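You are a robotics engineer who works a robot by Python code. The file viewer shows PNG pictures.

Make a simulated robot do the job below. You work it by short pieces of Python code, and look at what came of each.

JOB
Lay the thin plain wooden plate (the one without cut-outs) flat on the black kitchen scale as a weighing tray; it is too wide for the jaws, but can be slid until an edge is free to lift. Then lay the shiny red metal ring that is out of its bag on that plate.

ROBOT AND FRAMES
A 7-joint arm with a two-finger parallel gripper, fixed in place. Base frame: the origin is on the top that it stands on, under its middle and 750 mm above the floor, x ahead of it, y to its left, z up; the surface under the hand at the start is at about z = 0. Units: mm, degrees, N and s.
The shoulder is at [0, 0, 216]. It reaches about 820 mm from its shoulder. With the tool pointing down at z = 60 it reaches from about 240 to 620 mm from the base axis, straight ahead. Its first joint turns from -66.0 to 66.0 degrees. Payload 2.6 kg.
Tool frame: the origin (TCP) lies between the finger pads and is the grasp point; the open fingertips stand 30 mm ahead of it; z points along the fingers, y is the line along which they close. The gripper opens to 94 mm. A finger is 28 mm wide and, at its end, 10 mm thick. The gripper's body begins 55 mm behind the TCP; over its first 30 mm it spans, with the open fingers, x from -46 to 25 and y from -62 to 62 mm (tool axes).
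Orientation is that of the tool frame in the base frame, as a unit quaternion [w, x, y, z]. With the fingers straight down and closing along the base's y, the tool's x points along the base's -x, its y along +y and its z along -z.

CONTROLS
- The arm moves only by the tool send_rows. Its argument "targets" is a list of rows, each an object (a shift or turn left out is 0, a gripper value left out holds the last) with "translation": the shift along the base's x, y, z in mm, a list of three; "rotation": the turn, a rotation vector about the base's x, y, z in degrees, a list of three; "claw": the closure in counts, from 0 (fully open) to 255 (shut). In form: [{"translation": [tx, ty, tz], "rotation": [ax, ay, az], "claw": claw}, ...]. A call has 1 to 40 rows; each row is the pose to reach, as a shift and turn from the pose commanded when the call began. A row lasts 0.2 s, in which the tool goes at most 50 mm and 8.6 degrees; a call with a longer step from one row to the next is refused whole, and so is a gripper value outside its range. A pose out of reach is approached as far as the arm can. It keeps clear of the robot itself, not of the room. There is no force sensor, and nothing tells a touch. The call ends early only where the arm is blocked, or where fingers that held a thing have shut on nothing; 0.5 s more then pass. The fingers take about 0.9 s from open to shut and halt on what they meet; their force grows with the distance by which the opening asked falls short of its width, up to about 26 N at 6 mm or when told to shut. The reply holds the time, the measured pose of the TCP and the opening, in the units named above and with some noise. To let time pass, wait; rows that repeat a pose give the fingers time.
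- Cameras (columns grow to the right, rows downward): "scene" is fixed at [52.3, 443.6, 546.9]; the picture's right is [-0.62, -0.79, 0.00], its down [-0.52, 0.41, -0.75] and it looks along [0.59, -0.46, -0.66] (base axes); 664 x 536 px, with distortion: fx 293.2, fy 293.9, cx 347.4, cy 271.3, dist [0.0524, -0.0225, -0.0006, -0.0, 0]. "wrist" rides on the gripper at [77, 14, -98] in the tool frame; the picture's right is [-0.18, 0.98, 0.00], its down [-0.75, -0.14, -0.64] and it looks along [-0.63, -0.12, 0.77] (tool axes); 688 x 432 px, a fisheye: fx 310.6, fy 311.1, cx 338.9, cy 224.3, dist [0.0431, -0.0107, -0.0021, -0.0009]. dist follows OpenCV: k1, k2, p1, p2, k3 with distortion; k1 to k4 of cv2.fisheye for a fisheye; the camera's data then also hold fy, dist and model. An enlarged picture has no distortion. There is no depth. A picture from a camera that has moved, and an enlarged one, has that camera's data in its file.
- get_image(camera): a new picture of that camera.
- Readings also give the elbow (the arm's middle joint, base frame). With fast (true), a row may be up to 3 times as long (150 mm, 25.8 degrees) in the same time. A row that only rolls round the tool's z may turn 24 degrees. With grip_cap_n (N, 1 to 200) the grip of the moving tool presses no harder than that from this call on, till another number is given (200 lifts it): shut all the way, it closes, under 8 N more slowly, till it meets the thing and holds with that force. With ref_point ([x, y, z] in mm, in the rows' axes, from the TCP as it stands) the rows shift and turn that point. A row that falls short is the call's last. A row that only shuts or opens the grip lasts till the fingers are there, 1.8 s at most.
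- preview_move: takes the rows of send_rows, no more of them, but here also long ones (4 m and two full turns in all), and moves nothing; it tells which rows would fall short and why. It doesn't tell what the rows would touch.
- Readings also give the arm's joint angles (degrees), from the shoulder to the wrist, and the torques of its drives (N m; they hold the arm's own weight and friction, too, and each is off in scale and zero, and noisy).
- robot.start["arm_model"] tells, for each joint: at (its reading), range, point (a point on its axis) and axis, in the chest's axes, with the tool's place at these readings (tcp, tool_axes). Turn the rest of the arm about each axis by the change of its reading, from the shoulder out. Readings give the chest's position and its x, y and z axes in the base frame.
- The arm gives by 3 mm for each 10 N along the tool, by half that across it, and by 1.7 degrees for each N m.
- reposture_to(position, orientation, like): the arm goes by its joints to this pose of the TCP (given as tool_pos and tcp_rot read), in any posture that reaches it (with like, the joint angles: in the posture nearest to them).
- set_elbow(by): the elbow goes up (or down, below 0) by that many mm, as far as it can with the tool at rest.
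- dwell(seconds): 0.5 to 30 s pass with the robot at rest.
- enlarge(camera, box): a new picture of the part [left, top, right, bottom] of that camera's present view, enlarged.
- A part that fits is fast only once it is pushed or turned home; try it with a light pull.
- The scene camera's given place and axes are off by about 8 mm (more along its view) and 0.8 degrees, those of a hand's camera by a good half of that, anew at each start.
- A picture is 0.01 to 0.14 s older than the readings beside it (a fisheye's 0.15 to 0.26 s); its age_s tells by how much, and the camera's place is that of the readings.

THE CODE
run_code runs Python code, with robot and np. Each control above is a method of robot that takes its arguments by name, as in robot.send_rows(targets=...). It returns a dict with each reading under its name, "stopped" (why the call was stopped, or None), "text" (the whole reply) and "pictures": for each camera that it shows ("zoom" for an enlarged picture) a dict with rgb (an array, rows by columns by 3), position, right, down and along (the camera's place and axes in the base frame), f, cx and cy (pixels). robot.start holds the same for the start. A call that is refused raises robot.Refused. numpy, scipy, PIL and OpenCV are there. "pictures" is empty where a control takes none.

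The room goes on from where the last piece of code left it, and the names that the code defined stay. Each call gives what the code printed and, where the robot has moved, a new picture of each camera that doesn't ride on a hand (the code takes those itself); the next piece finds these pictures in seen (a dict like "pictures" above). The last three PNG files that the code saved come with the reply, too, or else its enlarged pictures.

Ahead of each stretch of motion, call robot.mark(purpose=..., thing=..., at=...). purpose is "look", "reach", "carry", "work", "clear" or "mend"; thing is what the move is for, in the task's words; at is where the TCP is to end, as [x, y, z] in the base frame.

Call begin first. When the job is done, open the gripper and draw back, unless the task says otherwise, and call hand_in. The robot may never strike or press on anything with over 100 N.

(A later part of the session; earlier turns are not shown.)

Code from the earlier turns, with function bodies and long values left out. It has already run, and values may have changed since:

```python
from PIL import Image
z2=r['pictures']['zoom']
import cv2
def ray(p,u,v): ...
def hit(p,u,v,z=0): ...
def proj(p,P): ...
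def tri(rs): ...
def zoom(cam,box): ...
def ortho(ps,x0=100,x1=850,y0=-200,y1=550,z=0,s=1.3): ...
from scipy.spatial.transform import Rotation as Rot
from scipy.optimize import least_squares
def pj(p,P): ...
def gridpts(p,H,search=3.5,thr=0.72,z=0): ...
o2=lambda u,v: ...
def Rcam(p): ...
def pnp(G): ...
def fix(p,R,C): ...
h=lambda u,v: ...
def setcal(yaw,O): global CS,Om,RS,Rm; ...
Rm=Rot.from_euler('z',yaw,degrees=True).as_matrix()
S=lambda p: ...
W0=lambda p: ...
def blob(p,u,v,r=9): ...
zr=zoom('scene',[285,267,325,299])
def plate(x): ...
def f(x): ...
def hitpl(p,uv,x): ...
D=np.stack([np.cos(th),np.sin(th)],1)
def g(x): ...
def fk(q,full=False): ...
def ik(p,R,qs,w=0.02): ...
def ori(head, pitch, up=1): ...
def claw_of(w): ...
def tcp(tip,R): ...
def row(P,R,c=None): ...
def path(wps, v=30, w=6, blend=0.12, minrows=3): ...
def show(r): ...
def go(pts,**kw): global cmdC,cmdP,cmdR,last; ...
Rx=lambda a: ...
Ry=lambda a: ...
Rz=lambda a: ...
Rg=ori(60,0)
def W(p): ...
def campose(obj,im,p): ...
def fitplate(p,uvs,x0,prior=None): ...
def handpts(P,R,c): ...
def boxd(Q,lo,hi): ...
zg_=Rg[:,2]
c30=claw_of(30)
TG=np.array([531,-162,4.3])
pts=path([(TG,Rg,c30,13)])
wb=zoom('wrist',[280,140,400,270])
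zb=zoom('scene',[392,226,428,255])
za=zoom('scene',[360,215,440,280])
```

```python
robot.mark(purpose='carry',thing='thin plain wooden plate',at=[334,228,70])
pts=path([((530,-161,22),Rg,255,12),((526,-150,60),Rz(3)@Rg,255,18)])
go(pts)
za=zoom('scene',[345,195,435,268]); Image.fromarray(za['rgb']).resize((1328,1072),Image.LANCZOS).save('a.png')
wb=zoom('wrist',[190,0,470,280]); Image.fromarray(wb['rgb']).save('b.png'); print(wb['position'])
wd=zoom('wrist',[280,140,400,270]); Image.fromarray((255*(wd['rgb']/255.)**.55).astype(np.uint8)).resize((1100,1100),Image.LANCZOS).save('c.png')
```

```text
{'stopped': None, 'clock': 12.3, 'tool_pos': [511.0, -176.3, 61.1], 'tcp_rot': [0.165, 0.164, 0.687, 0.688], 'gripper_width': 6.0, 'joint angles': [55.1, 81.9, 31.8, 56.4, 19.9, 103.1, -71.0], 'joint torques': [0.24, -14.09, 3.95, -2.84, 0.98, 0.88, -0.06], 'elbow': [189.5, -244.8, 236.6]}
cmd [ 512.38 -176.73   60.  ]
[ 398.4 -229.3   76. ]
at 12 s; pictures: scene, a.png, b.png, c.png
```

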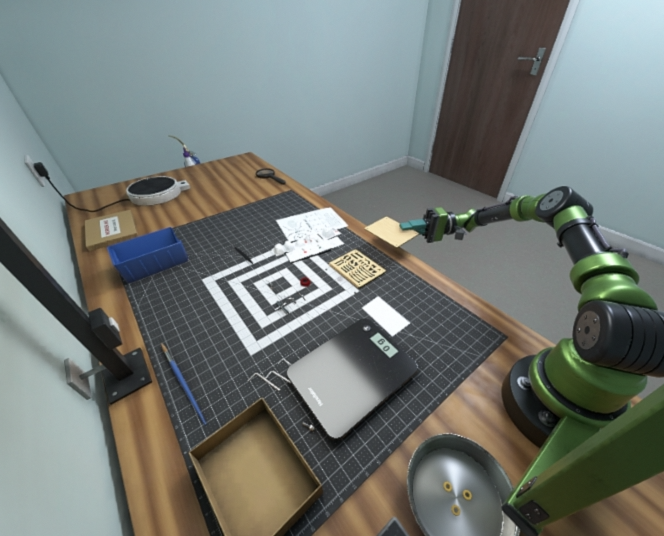

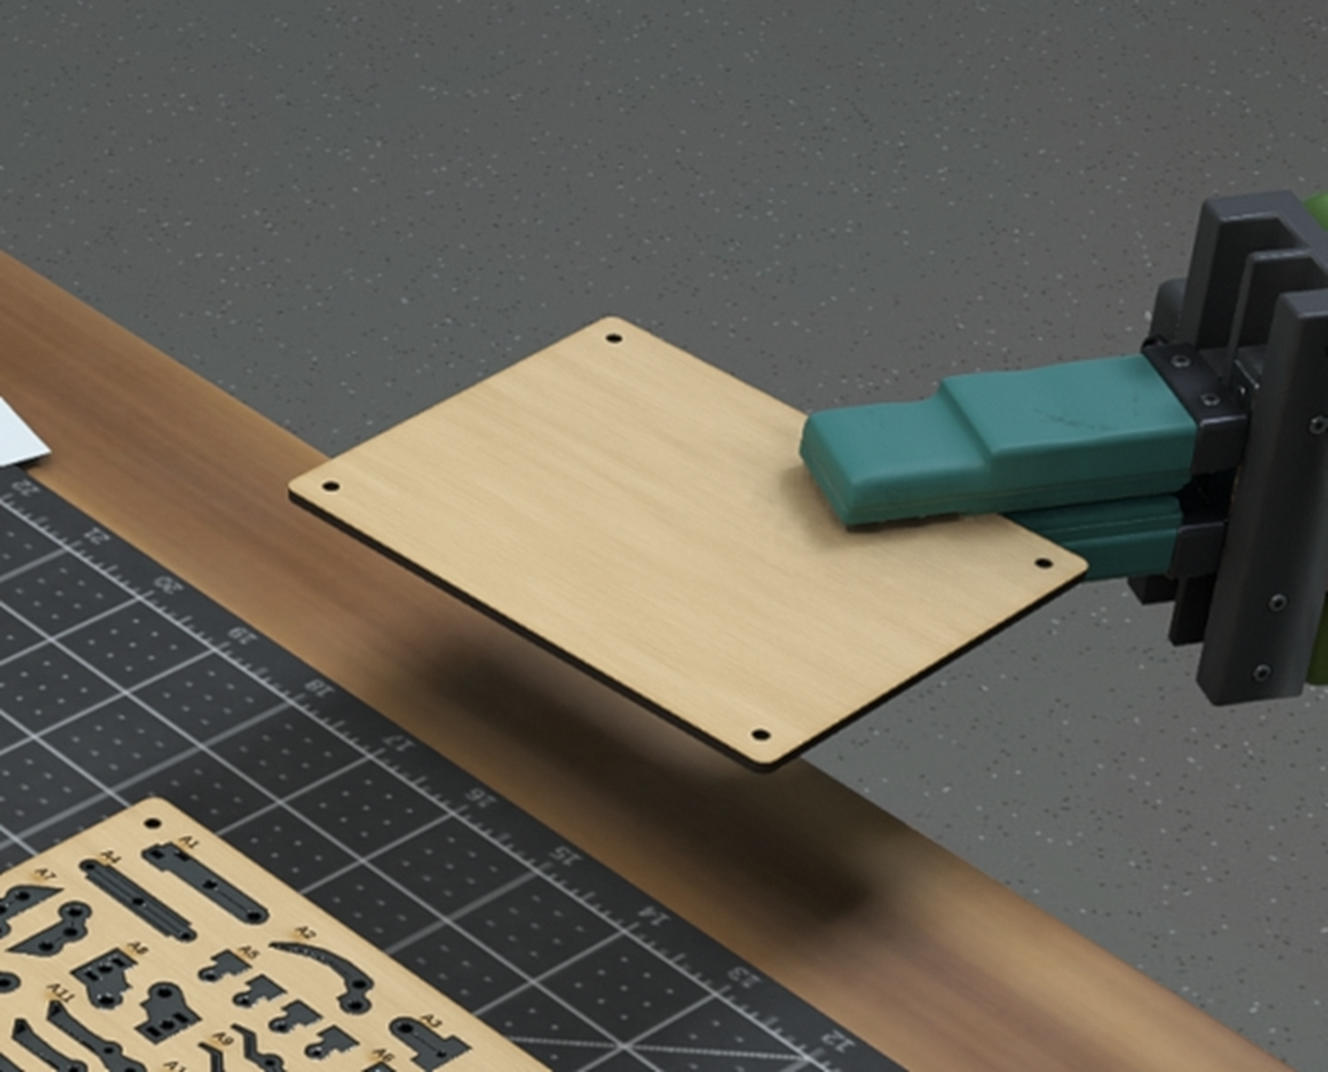

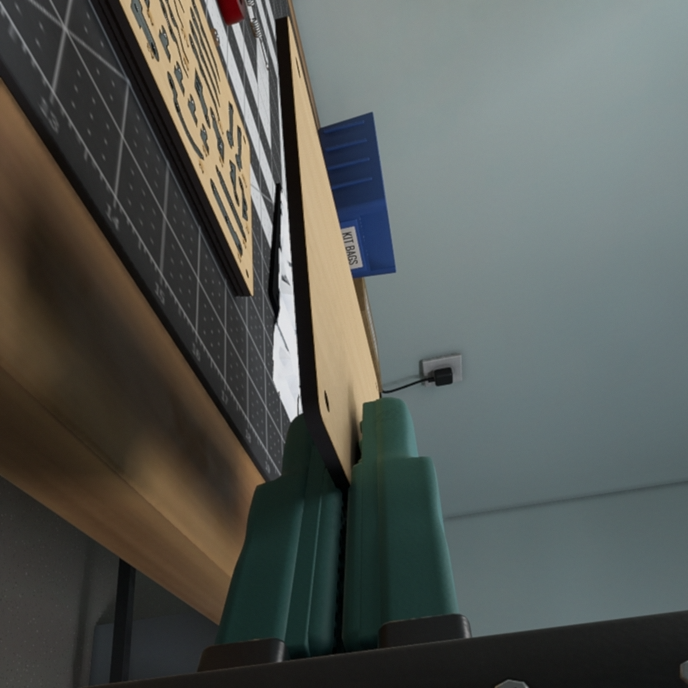

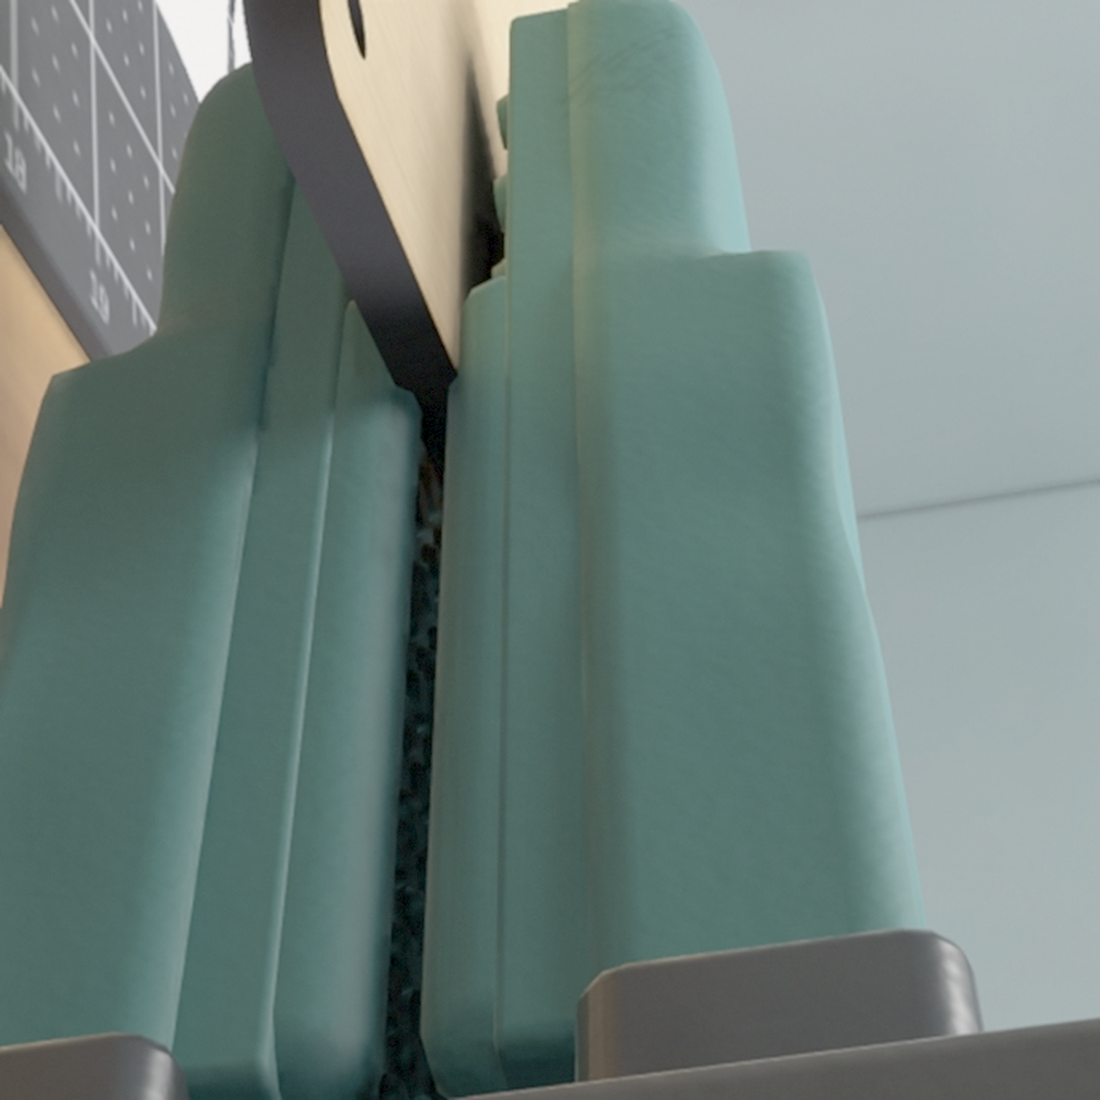

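```python
ZS=20.7; XF=228; YT=256-12.5; TH0=28
Rp=lambda yaw,th:Rz(yaw)@Rx(-th)
corn=np.array([[12.5+a*65,30+b*50,-1.5] for a in (-1,1) for b in (-1,1)])
T0=np.array([XF,YT,ZS])-Rp(90,TH0)@[0,80,-1.5]; print(T0,tcp(T0,Rp(90,TH0)@Rg))
pts=path([((512,-112,112),Rp(10,4)@Rg,255,24),((425,70,122),Rp(50,14)@Rg,255),((308,232,108),Rp(88,26)@Rg,255),(T0+[0,0,10],Rp(90,TH0)@Rg,255,15)],v=32,w=7,blend=.13)
def clear(pts,held=True):
    for P,R,c in pts:
        Q=handpts(P,R,c); T=P+30*R[:,2]; K=T+corn@(R@Rg.T).T
        print(T.round(1),int(c),'table',round(boxd(Q,[-200,-150,-60],[1200,600,3]),1),'scale',round(boxd(Q,[194,129,0],[365,351,ZS]),1),'button',round(boxd(Q,[325,143,0],[345,163,23]),1),'plate z',K[:,2].min().round(1) if held else '')
clear(pts); print(robot.preview_move(targets=[row(*a) for a in pts])['text'])
```

```text
[297.93 243.5   59.58] [320.87 228.5   71.78]
[ 524.4 -145.6   66. ] 255 table 49.8 scale 308.1 button 329.8 plate z 63.8
[ 520.5 -135.    80.5] 255 table 56.6 scale 299.5 button 320.9 plate z 76.8
[ 514.5 -119.7   97.5] 255 table 55.8 scale 287.5 button 308.6 plate z 91.7
[505.6 -99.3 108.8] 255 table 55.8 scale 270.0 button 290.7 plate z 100.7
[493.8 -73.9 114.1] 255 table 55.8 scale 246.2 button 266.6 plate z 103.6
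[480.1 -45.3 115.7] 255 table 58.4 scale 218.5 button 238.6 plate z 102.8
[466.4 -16.6 117.2] 255 table 61.9 scale 191.8 button 211.3 plate z 102.1
[452.7  12.1 118.8] 255 table 65.6 scale 166.2 button 184.9 plate z 101.6
[438.8  40.6 120.3] 255 table 69.3 scale 142.5 button 160.0 plate z 101.1
[423.6  68.4 120.6] 255 table 71.9 scale 120.7 button 136.1 plate z 99.3
[406.6  95.1 119.7] 255 table 73.1 scale 101.8 button 113.9 plate z 95.9
[388.2 120.9 117.6] 255 table 73.2 scale 87.9 button 94.8 plate z 91.0
[369.6 146.6 115.4] 255 table 73.5 scale 82.7 button 82.4 plate z 86.1
[351.1 172.4 113.2] 255 table 74.0 scale 80.4 button 78.1 plate z 81.4
[332.5 198.1 110.9] 255 table 74.7 scale 67.9 button 79.4 plate z 77.0
[317.2 219.  106.1] 255 table 72.6 scale 61.6 button 71.2 plate z 70.5
[307.1 232.6  97.4] 255 table 65.9 scale 53.0 button 62.3 plate z 60.4
[301.9 239.   84.7] 255 table 54.5 scale 41.3 button 52.9 plate z 46.8
[299.1 242.2  74. ] 255 table 44.6 scale 31.7 button 46.6 plate z 35.4
[297.9 243.5  69.6] 255 table 40.5 scale 27.9 button 44.5 plate z 30.7
every row is in reach
at 12 s; pictures: scene
```

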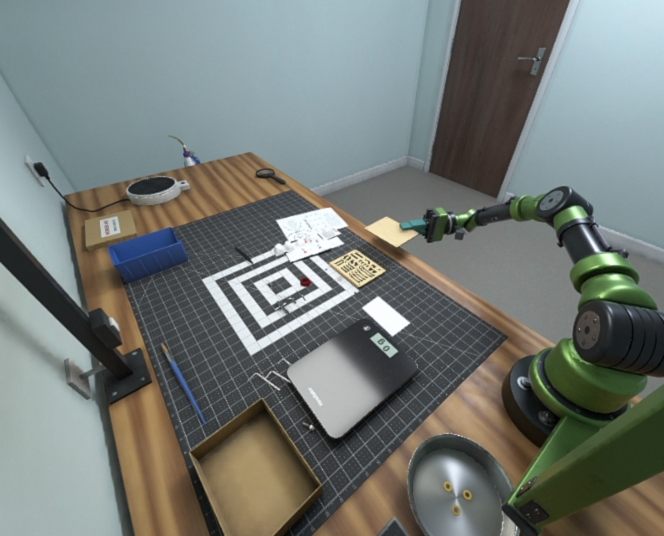

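```python
robot.mark(purpose='carry',thing='thin plain wooden plate',at=tcp(T0,Rp(90,TH0)@Rg).tolist())
go(pts)
za=zoom('scene',[270,290,430,420]); Image.fromarray(za['rgb']).resize((1328,1072),Image.LANCZOS).save('a.png')
wb=zoom('wrist',[190,0,470,280]); Image.fromarray(wb['rgb']).save('b.png'); print(wb['position'])
```

```text
{'stopped': None, 'clock': 16.8, 'tool_pos': [320.6, 227.9, 83.2], 'tcp_rot': [-0.194, -0.49, 0.68, 0.51], 'gripper_width': 6.0, 'joint angles': [14.1, 64.0, 45.5, 85.5, -17.6, 99.4, -82.0], 'joint torques': [0.24, -11.38, 4.46, -2.07, 0.95, 0.73, 0.01], 'elbow': [281.6, -49.8, 335.4]}
cmd [320.87 228.5   81.78]
[355.4 112.  116.7]
at 17 s; pictures: scene, a.png, b.png
```

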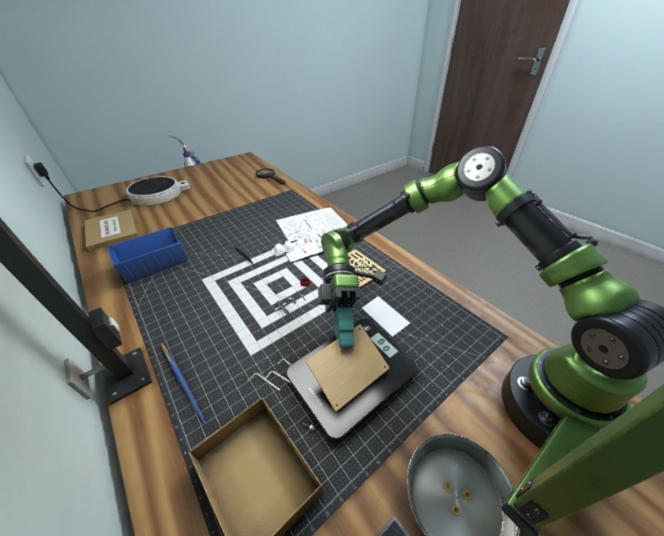

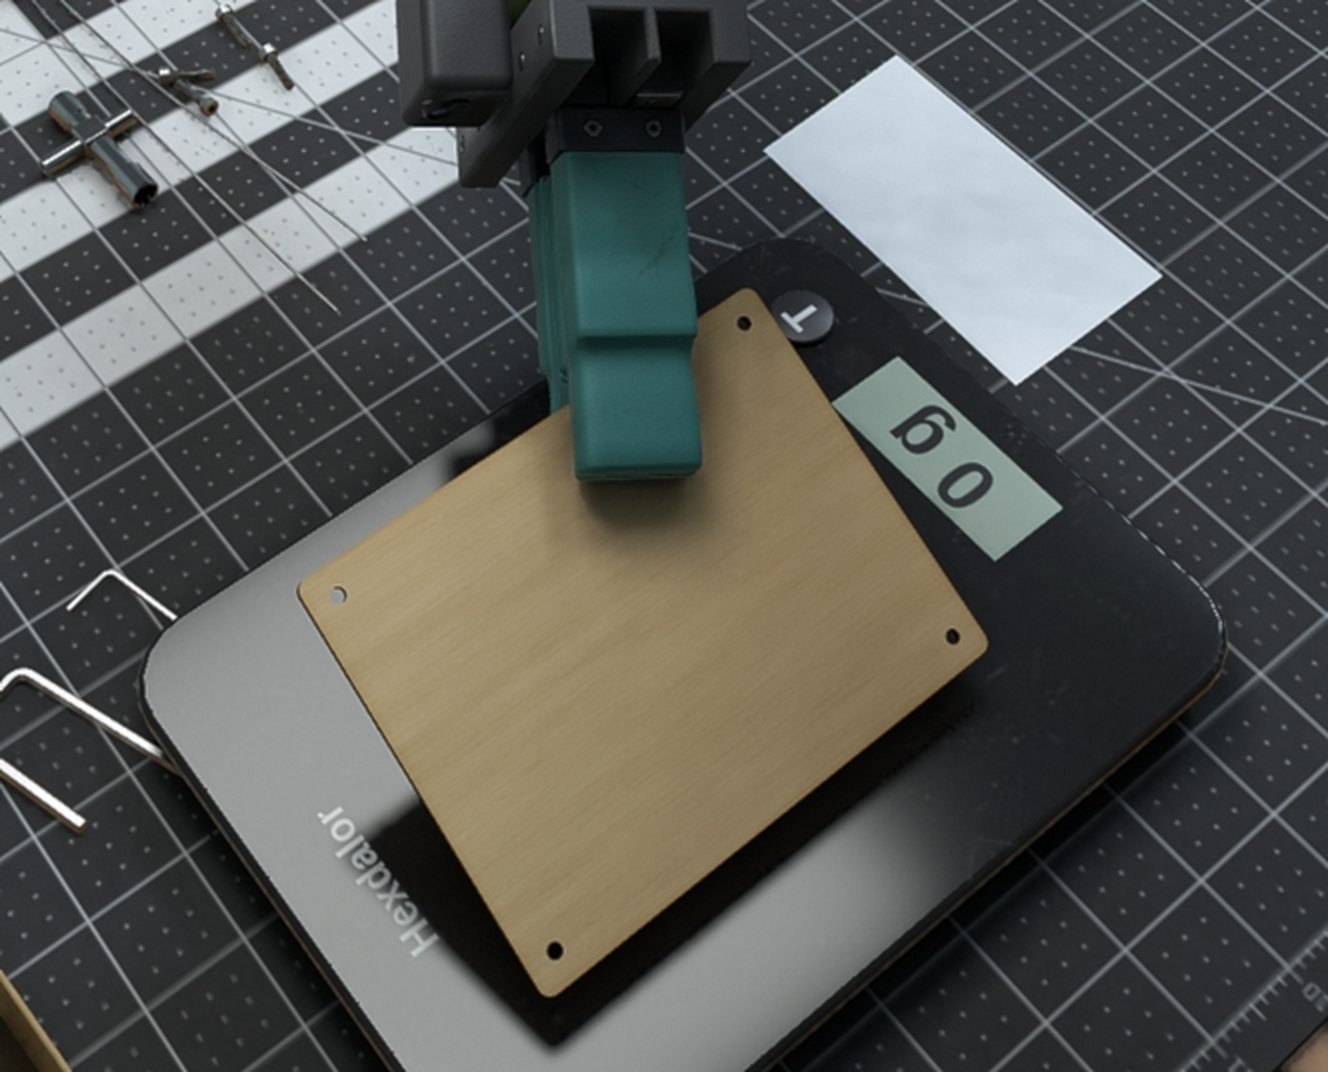

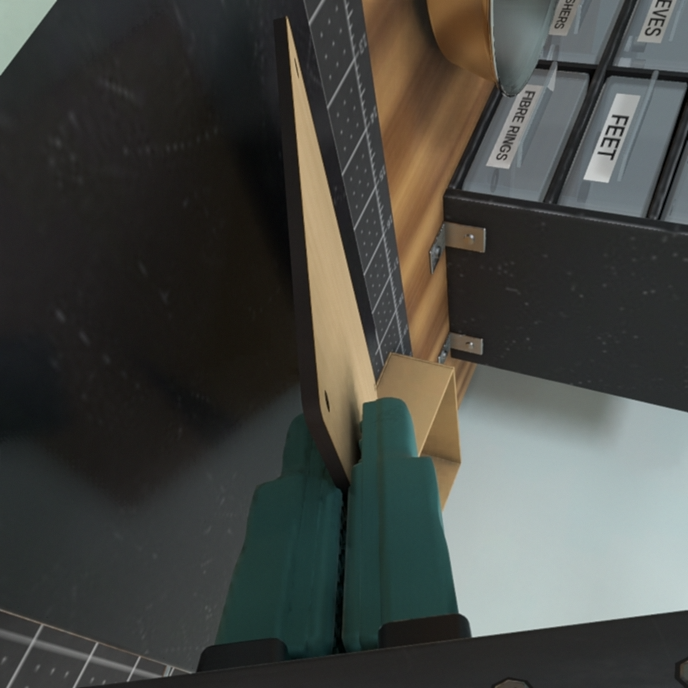

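```python
uv=np.array([blob(za,*h(555,950),7),h(338,594.5),blob(za,*h(744,323),7),blob(za,*h(952,636),7)])
x0=np.r_[272,256,57,Rot.from_matrix(Rp(90,28)).as_rotvec(degrees=True)]
def f(x):
    P=plate(np.r_[x,116.09,86.14]); return np.r_[(pj(S(za),P)-uv).ravel(),.1*(pj(W(wb),P[[2,3]])-[(327,401),(296.5,67.5)]).ravel()]
s=least_squares(f,x0); print(s.fun); x=s.x
K=x[:3]+Rot.from_rotvec(x[3:],degrees=True).apply([[65,50,-3],[65,-50,-3],[-65,-50,-3],[-65,50,-3]]); print(K)
# corner and its mirror image in the glass
o,d=ray(S(za),*h(553,1051)); P=hit(S(za),*h(553,1051),20); print('mirror',tri([ray(S(za),*h(549,997)),(P,d*[1,1,-1])]))
for a,b in [(uv[2],(327,401)),(uv[3],(296.5,67.5))]: print(tri([ray(S(za),*a),ray(W(wb),*b)]))
c46=claw_of(46)
def fromL(s,zc,th,c=c46):
    # the lower pad's leading corner: s behind the plate's far edge, finger zc clear of the glass
    R=Rp(90,th); L=np.array([XF+s,YT-12,ZS+10*np.cos(np.radians(th))+zc]); T=L-R@[-12,7,-23]; return (tcp(T,R@Rg),R@Rg,c)
rel=[fromL(*a) for a in [(75.5,5.3,32),(77.5,3.7,39),(80.5,2.7,46),(85,2.2,53),(90.5,2,59),(96.5,2,64),(102.5,2,68),(108,2.5,71)]]
clear([(tcp(T0,Rp(90,TH0)@Rg),Rp(90,TH0)@Rg,c46)]+rel,False)
print(robot.preview_move(targets=[row(*a) for a in rel])['text'])
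```

```text
[ 0.09  0.2  -0.24 -0.17 -0.2  -0.22 -0.06  0.11 -0.01 -0.63 -0.13 -0.84]
[[229.51 319.53  31.82]
 [317.56 319.8   79.23]
 [317.98 189.8   79.2 ]
 [229.93 189.53  31.79]]
mirror (array([228.94, 318.17,  33.27]), [np.float64(0.047391987955818046), np.float64(0.04739198795580042)])
(array([310.75, 197.05,  78.65]), [np.float64(0.5730598612113978), np.float64(0.5730598612114655)])
(array([234.87, 197.17,  38.06]), [np.float64(0.6820531801193072), np.float64(0.68205318011932)])
[297.9 243.5  59.6] 130 table 24.1 scale 6.4 button 40.9 plate z 
[297.2 243.5  57.7] 130 table 23.0 scale 5.3 button 42.9 plate z 
[296.5 243.5  54.5] 130 table 21.4 scale 3.7 button 46.7 plate z 
[296.8 243.5  51.4] 130 table 20.4 scale 2.7 button 51.3 plate z 
[298.8 243.5  48.4] 130 table 19.9 scale 2.2 button 56.9 plate z 
[302.4 243.5  45.7] 130 table 19.7 scale 2.0 button 57.8 plate z 
[306.9 243.5  43.5] 130 table 19.7 scale 2.0 button 58.2 plate z 
[311.8 243.5  41.6] 130 table 19.7 scale 2.0 button 59.0 plate z 
[316.5 243.5  40.6] 130 table 20.2 scale 2.5 button 60.1 plate z 
every row is in reach
at 17 s; pictures: scene
```

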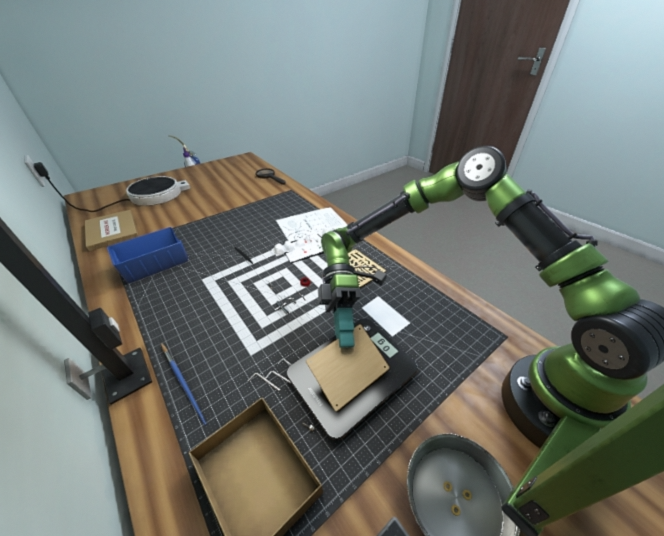

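```python
ZS=19.4
T0=np.array([XF,YT,ZS])-Rp(90,TH0)@[0,80,-1.5]; R0=Rp(90,TH0)@Rg
rel=[fromL(*a) for a in [(75.5,5.3,32),(77.5,3.7,39),(80.5,2.7,46),(85,2.2,53),(90.5,2,59),(96.5,2,64),(102.5,2,68),(108,2.5,71)]]
robot.mark(purpose='carry',thing='thin plain wooden plate',at=rel[-1][0].tolist())
r=go([(tcp(T0+[0,0,dz],R0),R0,255) for dz in (6,2,0)]+[(tcp(T0,R0),R0,c46)])
if r['stopped'] is None and r['gripper_width']>40: go(rel)
za=zoom('scene',[270,290,430,420]); Image.fromarray(za['rgb']).resize((1328,1072),Image.LANCZOS).save('a.png')
wb=zoom('wrist',[190,0,470,280]); Image.fromarray(wb['rgb']).save('b.png'); print(wb['position'])
```

```text
{'stopped': None, 'clock': 18.0, 'tool_pos': [320.0, 229.3, 70.7], 'tcp_rot': [-0.194, -0.49, 0.68, 0.51], 'gripper_width': 45.9, 'joint angles': [13.6, 65.4, 44.9, 85.1, -17.7, 98.3, -82.2], 'joint torques': [-0.21, -10.91, 4.32, -2.44, 0.8, 0.85, -0.05], 'elbow': [289.6, -50.2, 326.0]}
cmd [320.87 228.5   70.48]
{'stopped': None, 'clock': 20.1, 'tool_pos': [325.2, 227.7, 64.1], 'tcp_rot': [0.068, -0.642, 0.704, 0.295], 'gripper_width': 45.9, 'joint angles': [20.0, 45.3, 49.6, 109.5, -10.2, 50.1, -78.9], 'joint torques': [0.0, -8.3, 3.98, -3.22, 0.52, 0.17, -0.07], 'elbow': [224.1, -59.9, 419.9]}
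cmd [324.99 228.5   63.83]
[326.6 113.4 112.3]
at 20 s; pictures: scene, a.png, b.png
```

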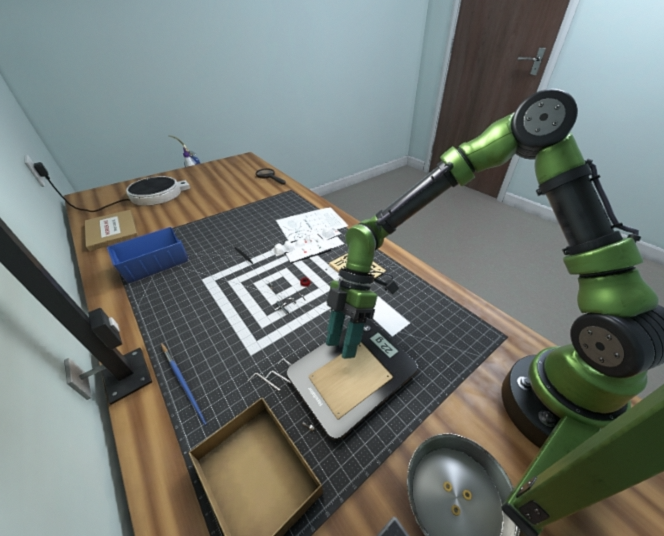

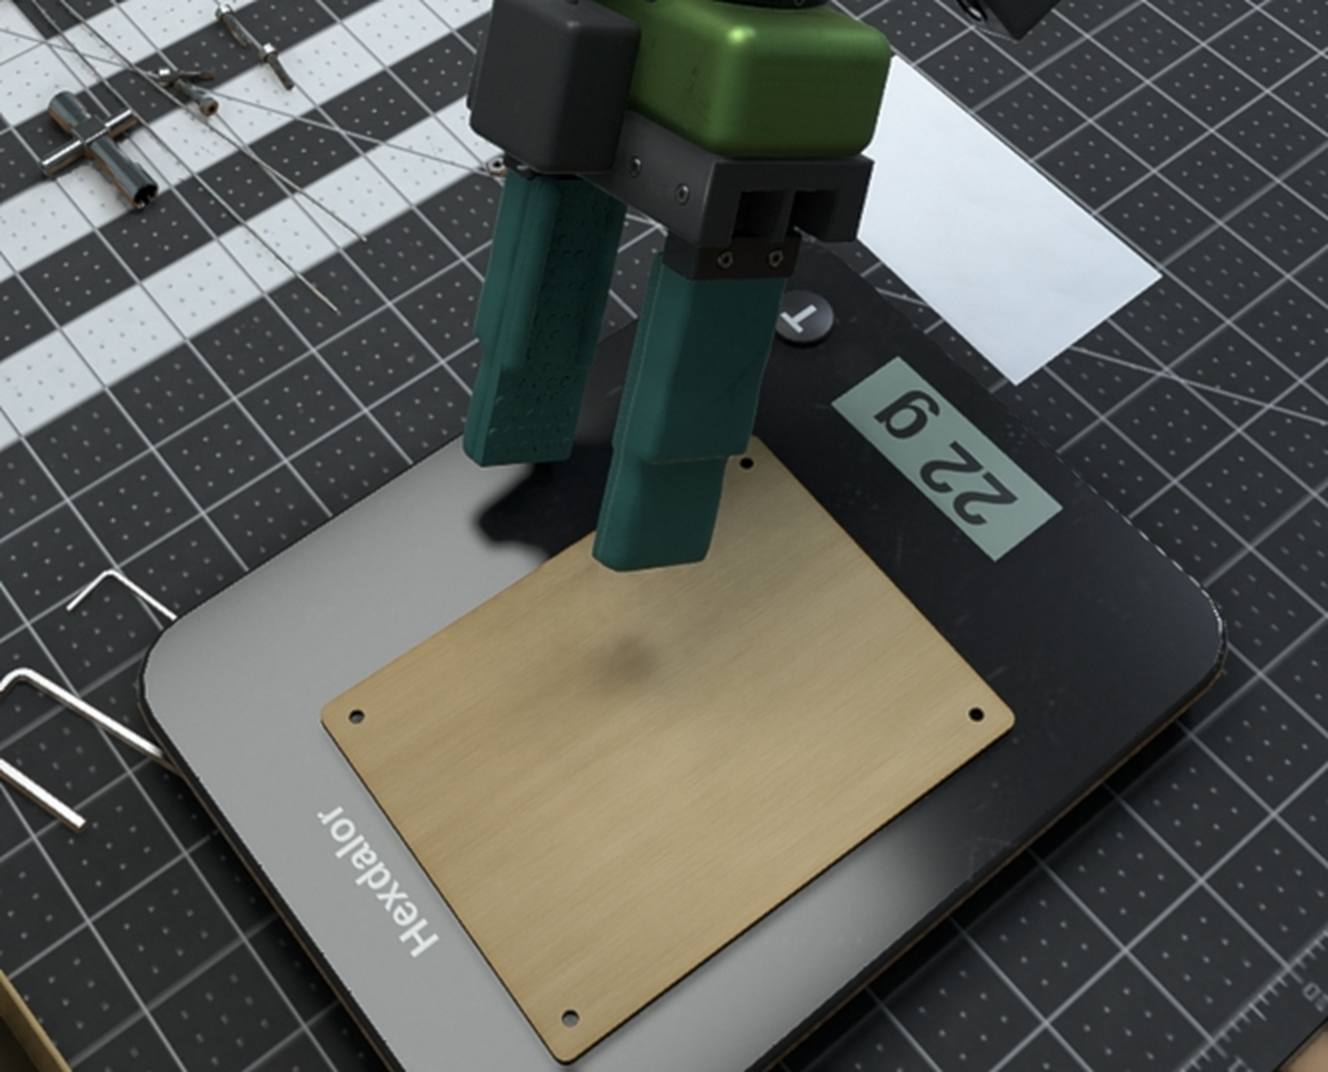

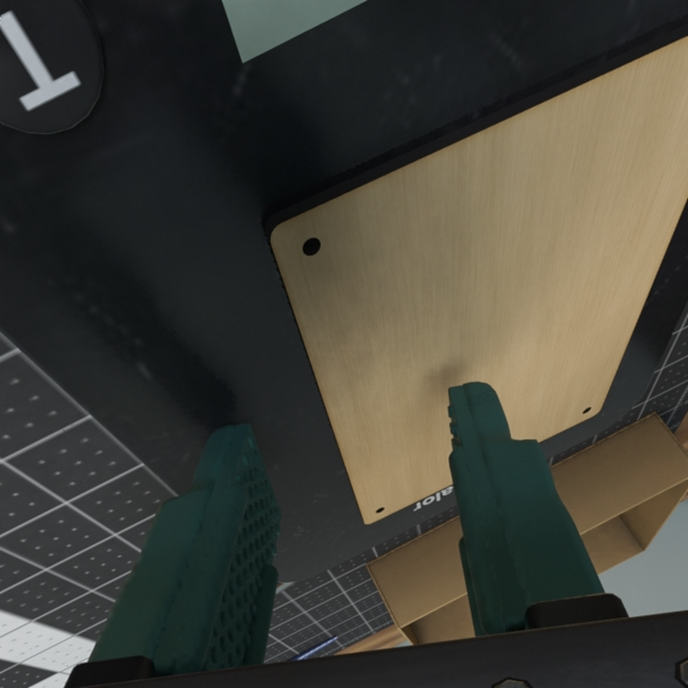

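```python
uv=np.array([h(570,1018),h(356,716),blob(za,*h(746,463),6),blob(za,*h(976,714),7)])
PL3=fitplate(S(za),uv,np.array([270,256,23,0,0,90.])); print(plate(PL3))
obs=np.array([hit(S(zr),*u,4) for u in [(210,395),(253,453),(293,468),(330,530),(193,505),(100,510),(604,153),(652,58)]]); print(obs)
RP=np.array([561.0,172.6])
for hd in (90,120,140,150,160,170,180):
    R=ori(hd,90); q=(obs[:,:2]-RP)@R[:2,:2]
    d=np.hypot(np.maximum(0,abs(q[:,0])-14),np.maximum(0,abs(q[:,1])-33)).min()-2.8
    print(hd,round(d,1))
Rr=ori(160,90)
pts=path([((330,238,72),Rp(90,78)@Rg,c46,20),((552,174,62),Rr,c46,36),((*RP,24),Rr,c46,18)],blend=.11)
clear(pts,False); print(robot.preview_move(targets=[row(*a) for a in pts]+[row(tcp((*RP,3),Rr),Rr),row(tcp((272,254,25),Rr),Rr)])['text'])
```

```text
plate [267.86 255.14  21.99  -0.35  -0.19  88.02] res 0.22523963857469198
[[226.82 314.63  21.63]
 [312.91 311.66  22.15]
 [308.9  195.64  22.34]
 [222.82 198.61  21.82]]
[[547.09 207.     4.  ]
 [530.73 208.57   4.  ]
 [523.52 205.19   4.  ]
 [507.6  208.02   4.  ]
 [526.73 222.71   4.  ]
 [535.46 235.34   4.  ]
 [555.24 119.22   4.  ]
 [571.13  97.2    4.  ]]
90 -1.4
120 0.9
140 0.6
150 6.0
160 9.4
170 12.2
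180 16.3
[319.  242.5  45.2] 130 table 25.5 scale 9.1 button 61.8 plate z 
[326.6 239.6  58.3] 130 table 40.2 scale 23.8 button 67.2 plate z 
[346.2 233.5  68.3] 130 table 52.0 scale 37.5 button 70.3 plate z 
[377.1 224.4  69.9] 130 table 55.5 scale 49.2 button 68.5 plate z 
[412.3 214.3  68.3] 130 table 55.9 scale 51.1 button 70.7 plate z 
[447.6 204.1  66.7] 130 table 56.5 scale 67.4 button 87.7 plate z 
[482.8 193.9  65.1] 130 table 57.2 scale 94.5 button 113.9 plate z 
[517.7 183.9  63.3] 130 table 57.8 scale 125.1 button 143.9 plate z 
[543.4 176.7  56.7] 130 table 53.0 scale 147.4 button 166.4 plate z 
[556.2 173.4  43.4] 130 table 40.4 scale 157.3 button 176.8 plate z 
[559.7 172.8  29.7] 130 table 26.7 scale 158.3 button 174.1 plate z 
[561.  172.6  24. ] 130 table 21.0 scale 157.2 button 172.4 plate z 
every row is in reach
at 20 s; pictures: scene
```

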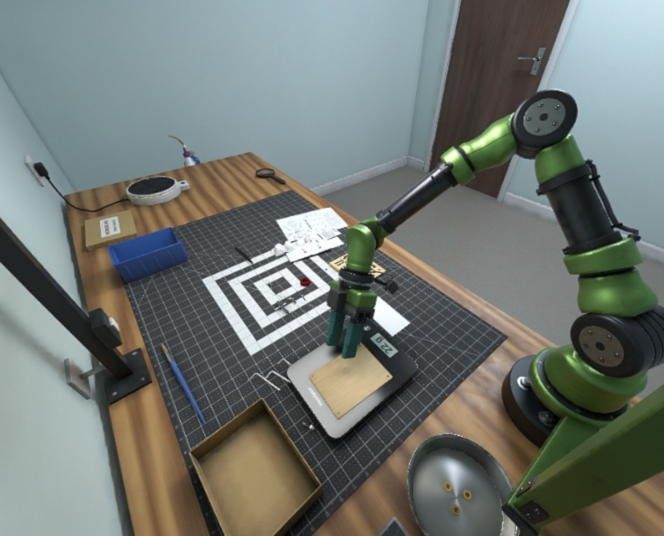

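```python
Rr=ori(178,90)
pts=path([((330,238,72),Rp(90,78)@Rg,c46,20),((552,174,62),Rr,c46,36),((*RP,22),Rr,c46,18)],blend=.11)
t=robot.preview_move(targets=[row(*a) for a in pts]+[row(tcp((*RP,3),Rr),Rr),row(tcp((268,255,25),Rr),Rr)])['text']; print(t)
if t.startswith('every row'):
    robot.mark(purpose='reach',thing='shiny red metal ring',at=[561,172.6,33])
    go(pts)
    za=zoom('scene',[275,250,335,300]); Image.fromarray(za['rgb']).save('a.png')
    wb=zoom('wrist',[230,40,430,240]); Image.fromarray(wb['rgb']).save('b.png'); print(wb['position'])
```

```text
every row is in reach
{'stopped': None, 'clock': 22.9, 'tool_pos': [560.6, 172.6, 52.2], 'tcp_rot': [-0.001, -0.696, 0.718, -0.001], 'gripper_width': 45.9, 'joint angles': [-7.7, 63.6, 23.5, 49.2, -46.5, 83.7, -85.9], 'joint torques': [0.0, -14.0, 1.65, -4.8, 0.01, -0.12, -0.06], 'elbow': [285.0, 48.2, 330.4]}
cmd [561.  172.6  52. ]
[542.5  96.5 149.6]
at 23 s; pictures: scene, a.png, b.png
```

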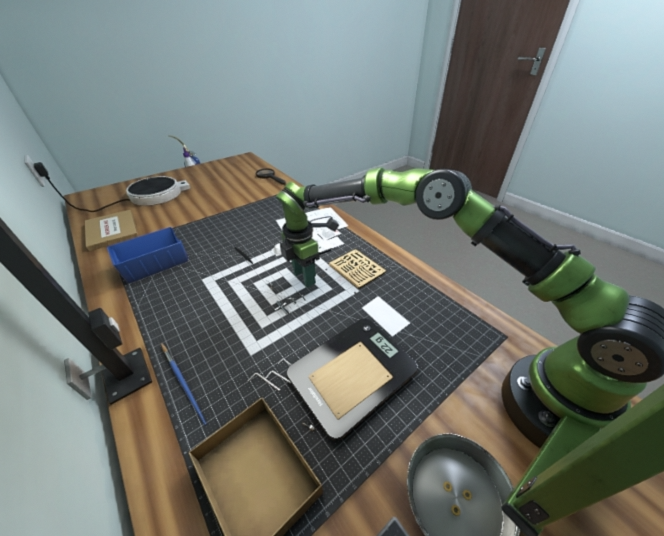

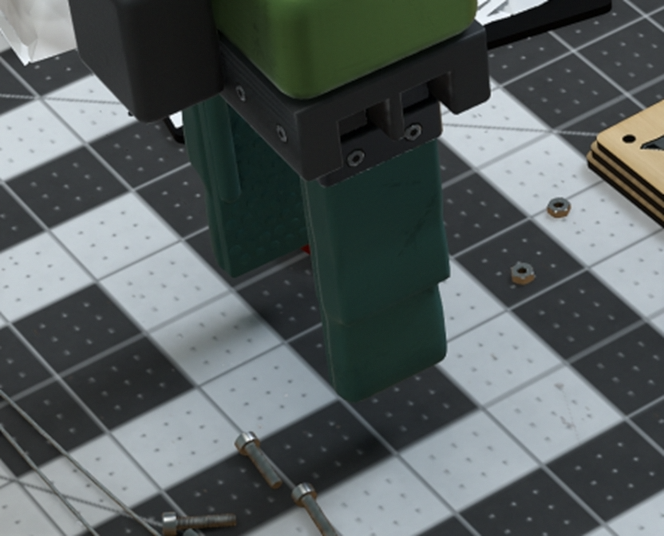

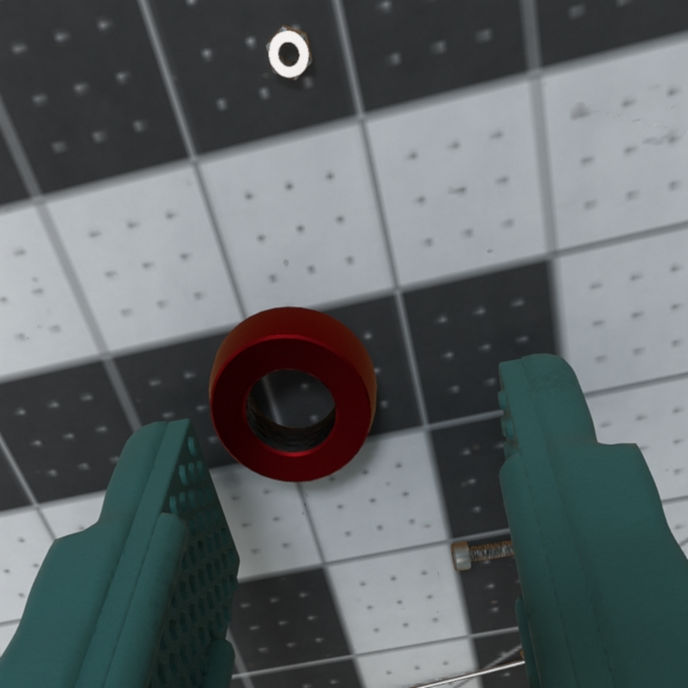

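```python
c=hit(W(wb),291,410,11.8); print(c)
assert np.linalg.norm(c[:2]-RP)<4
RP2=(c[:2]+RP)/2
robot.mark(purpose='reach',thing='shiny red metal ring',at=[float(RP2[0]),float(RP2[1]),33.6])
go([(tcp((*RP2,z),Rr),Rr,c46) for z in (15,7,3.6)]+[(tcp((*RP2,3.6),Rr),Rr,255)],grip_cap_n=14)
wb=zoom('wrist',[230,40,430,240]); Image.fromarray(wb['rgb']).save('b.png'); print(wb['position'])
```

```text
[569.18 165.08  11.8 ]
Traceback (most recent call last):
  File "code25", line 3, in <module>
    assert np.linalg.norm(c[:2]-RP)<4
           ^^^^^^^^^^^^^^^^^^^^^^^^^^
AssertionError
at 23 s; pictures: none, as the robot has not moved
```

```python
zr2=zoom('scene',[285,267,325,299])
Image.fromarray(np.hstack([zr['rgb'],zr2['rgb']])).save('a.png')
wb2=zoom('wrist',[230,40,430,240]); Image.fromarray(wb2['rgb']).save('b.png')
for n,u,z in [('g15,9',(553,259),1.6),('g16,9',(397,291),1.6),('g16,10',(427,428),1.6),('nut',(289,53),4),('screw',(461,555),4),('ring',(291,410),11.8)]:
    P=hit(W(wb2),*u,z); print(n,P,(Rm.T@(P-Om))[:2]/25.4)
z2b=zoom('scene',[250,215,370,320]); Image.fromarray(np.hstack([z2['rgb'],z2b['rgb']])).save('c.png')
```

```text
g15,9 [523.7  153.83   1.6 ] [15.    8.99]
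g16,9 [548.81 153.43   1.6 ] [15.99  8.97]
g16,10 [548.47 178.49   1.6 ] [15.98  9.96]
nut [556.55 117.78   4.  ] [16.29  7.56]
screw [546.8  205.54   4.  ] [15.92 11.02]
ring [569.18 165.08  11.8 ] [16.79  9.43]
at 23 s; pictures: a.png, b.png, c.png
```

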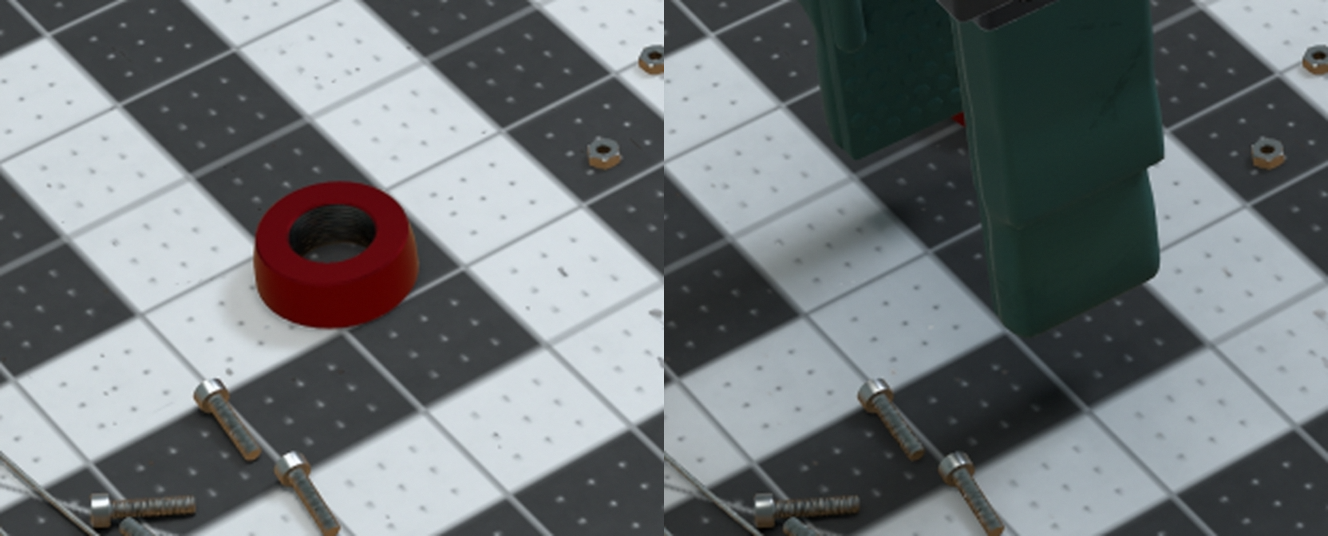

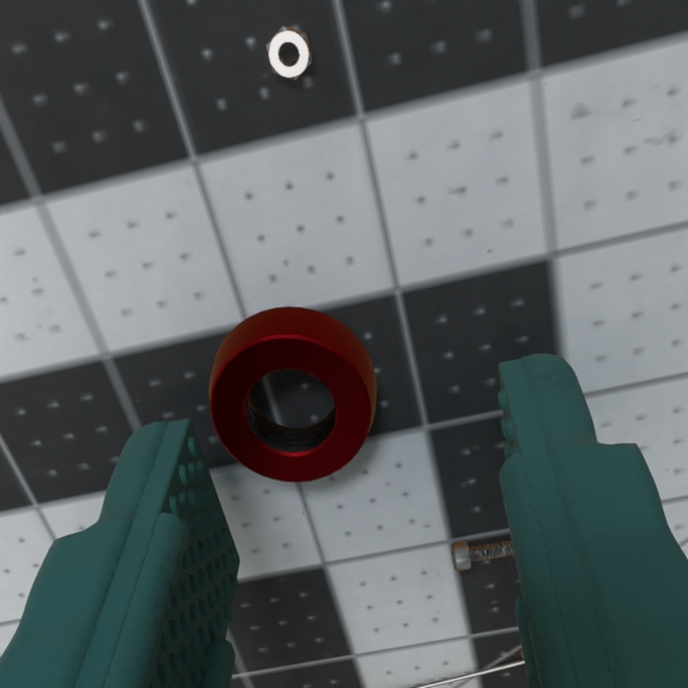

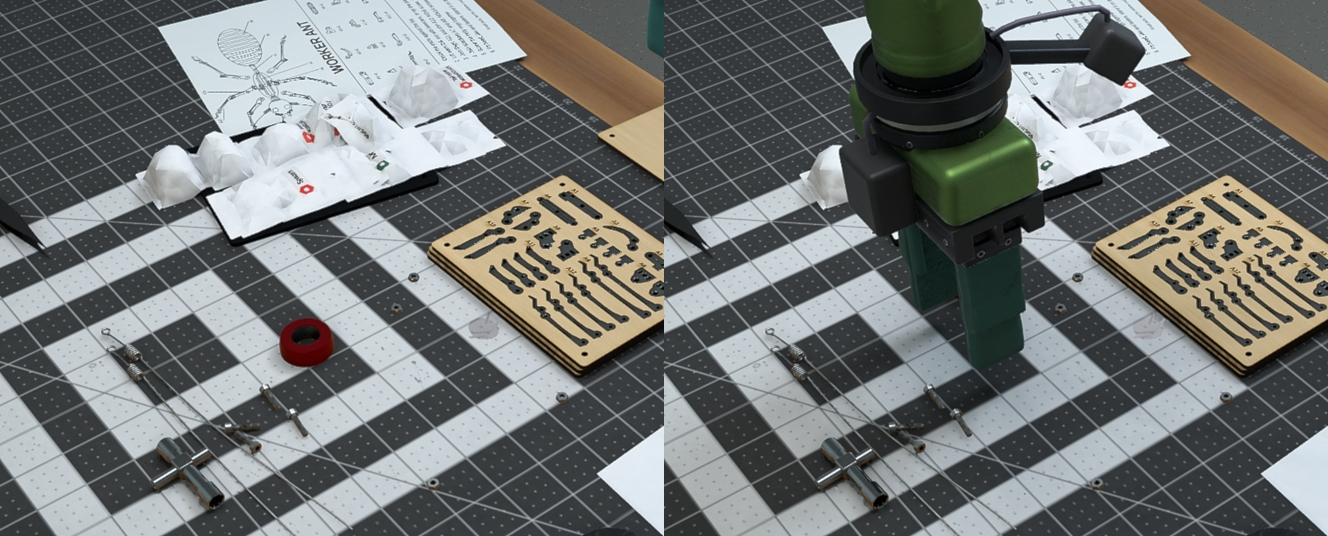

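```python
print(zr2['age_s'],wb2['age_s'])
show(robot.dwell(seconds=0.6))
wb3=zoom('wrist',[190,0,450,260]); Image.fromarray(wb3['rgb']).save('b.png')
zr3=zoom('scene',[280,255,340,303]); Image.fromarray(zr3['rgb']).save('a.png')
```

```text
0.042 0.237
{'stopped': None, 'clock': 23.5, 'tool_pos': [560.7, 172.3, 52.2], 'tcp_rot': [-0.001, -0.696, 0.718, -0.002], 'gripper_width': 45.9, 'joint angles': [-7.6, 63.6, 23.5, 49.3, -46.5, 83.7, -85.8], 'joint torques': [-0.41, -14.48, 1.66, -4.67, -0.02, 0.01, -0.06], 'elbow': [283.1, 47.6, 329.5]}
at 23 s; pictures: scene, b.png, a.png
```

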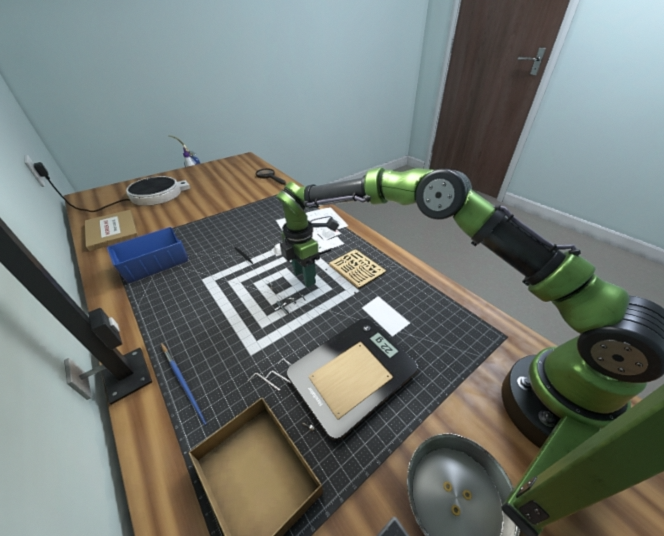

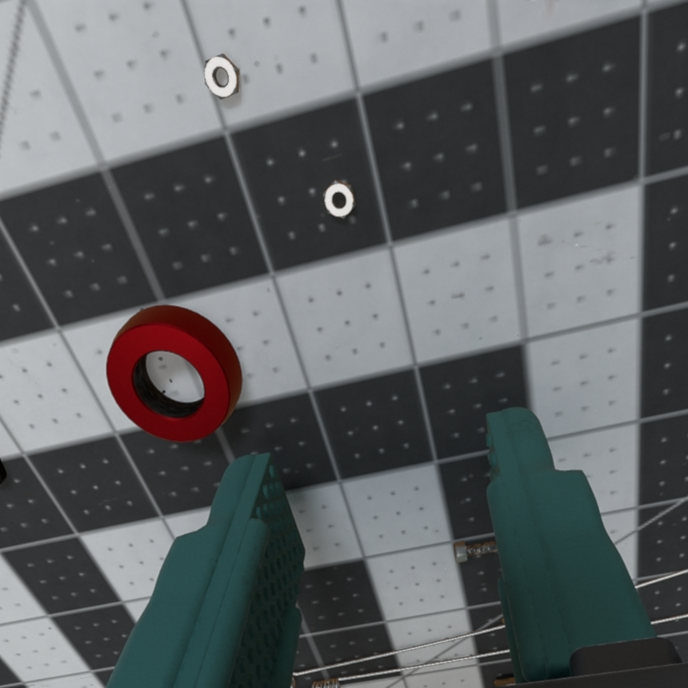

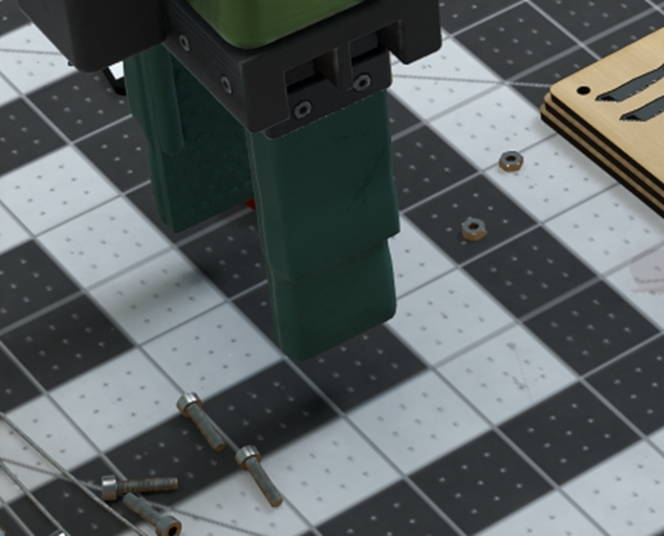

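```python
c=hit(W(wb3),168,383,11.8); print(c, np.linalg.norm(c[:2]-RP))
for u in [(311,391),(118,433),(273,274)]:
    P=hit(W(wb3),*u,1.6); print((Rm.T@(P-Om))[:2]/25.4)
print('black sheet corner',hit(W(wb3),6,475,3))
ringpts=np.vstack([np.c_[c[:2]+D*14.2,np.full(120,1.6)],np.c_[c[:2]+D*13.5,np.full(120,11.5)]])
im=zr3['rgb'].copy()
for u in pj(S(zr3),ringpts)[::3]: cv2.circle(im,tuple(int(v) for v in u.round()),0,(255,255,0),-1)
Image.fromarray(im[100:300,180:420]).resize((960,800),Image.LANCZOS).save('a.png')
RP=c[:2].copy()
for lean in (0,4,8):
    R=Ry(-lean)@Rr
    print(lean,robot.preview_move(targets=[row(tcp((*RP,22),R),R),row(tcp((*RP,3.6),R),R)])['text'],ik(tcp((*RP,3.6),R),R,np.array(last['joint angles']))[0].round())
```

```text
[602.28 141.95  11.8 ] 51.41641524513225
[17.  9.]
[18.97  8.98]
[17.    7.97]
black sheet corner [657.71 157.91   3.  ]
0 every row is in reach [  -9.   78.   20.   22.  -50.   97. -101.]
4 every row is in reach [ -6.  70.  23.  39. -47.  83. -91.]
8 every row is in reach [ -5.  66.  23.  49. -47.  73. -83.]
at 23 s; pictures: scene, a.png
```

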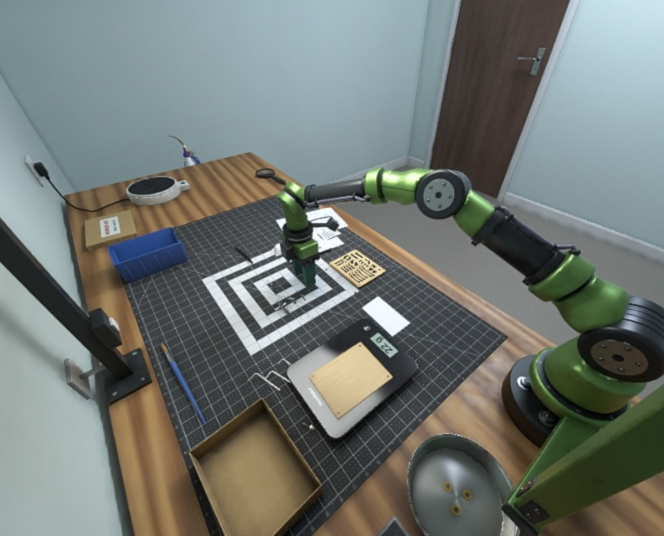

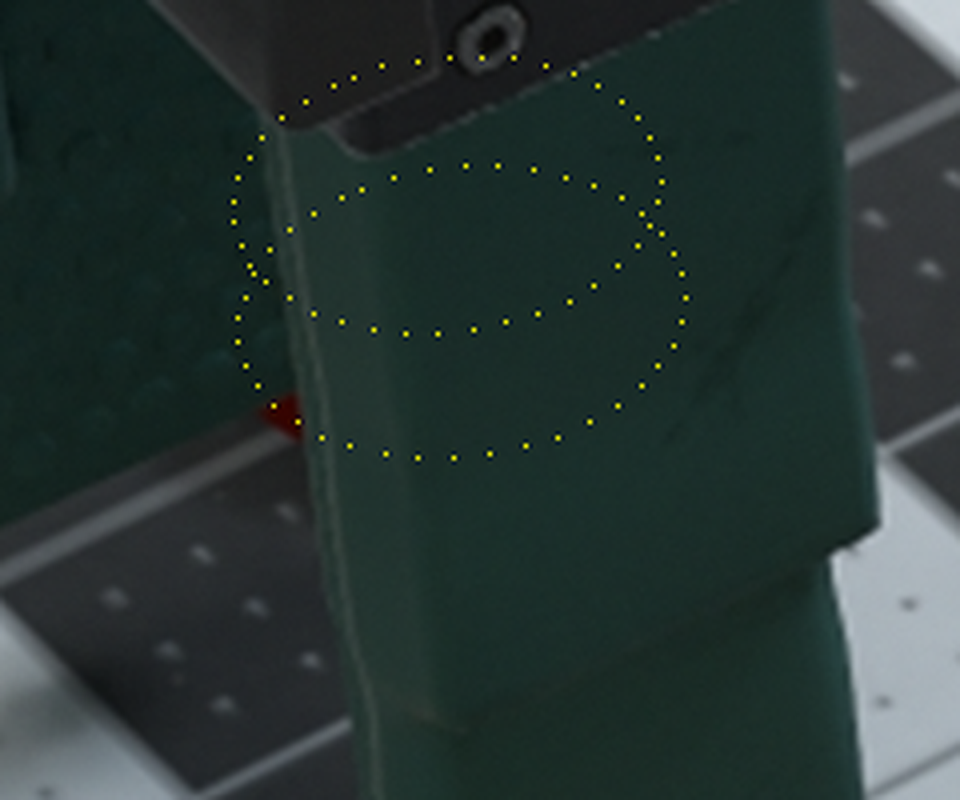

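```python
RP=np.array([602.2,142.3]); Rl=Ry(-2)@Rr
robot.mark(purpose='reach',thing='shiny red metal ring',at=tcp((*RP,4.4),Rl).tolist())
a=np.array([561,172.6])
pts=[(tcp((*(a+(RP-a)*s),z),Ry(-2*s)@Rr),Ry(-2*s)@Rr,c46) for s,z in [(.15,23),(.45,24),(.75,24),(.95,22),(1,16),(1,8.5),(1,4.4)]]
go(pts)
wb=zoom('wrist',[230,40,430,240]); Image.fromarray(wb['rgb']).save('b.png'); print(wb['position'])
zr3=zoom('scene',[280,250,340,298]); Image.fromarray(zr3['rgb']).save('a.png')
```

```text
{'stopped': None, 'clock': 25.1, 'tool_pos': [601.3, 143.2, 34.4], 'tcp_rot': [0.011, -0.695, 0.719, -0.012], 'gripper_width': 45.9, 'joint angles': [-7.9, 73.6, 21.2, 31.3, -48.1, 89.9, -95.4], 'joint torques': [-0.49, -15.42, 1.08, -5.1, 0.0, -0.16, -0.05], 'elbow': [300.3, 51.9, 280.2]}
cmd [601.15 142.3   34.38]
[580.7  66.4 132.5]
at 25 s; pictures: scene, b.png, a.png
```

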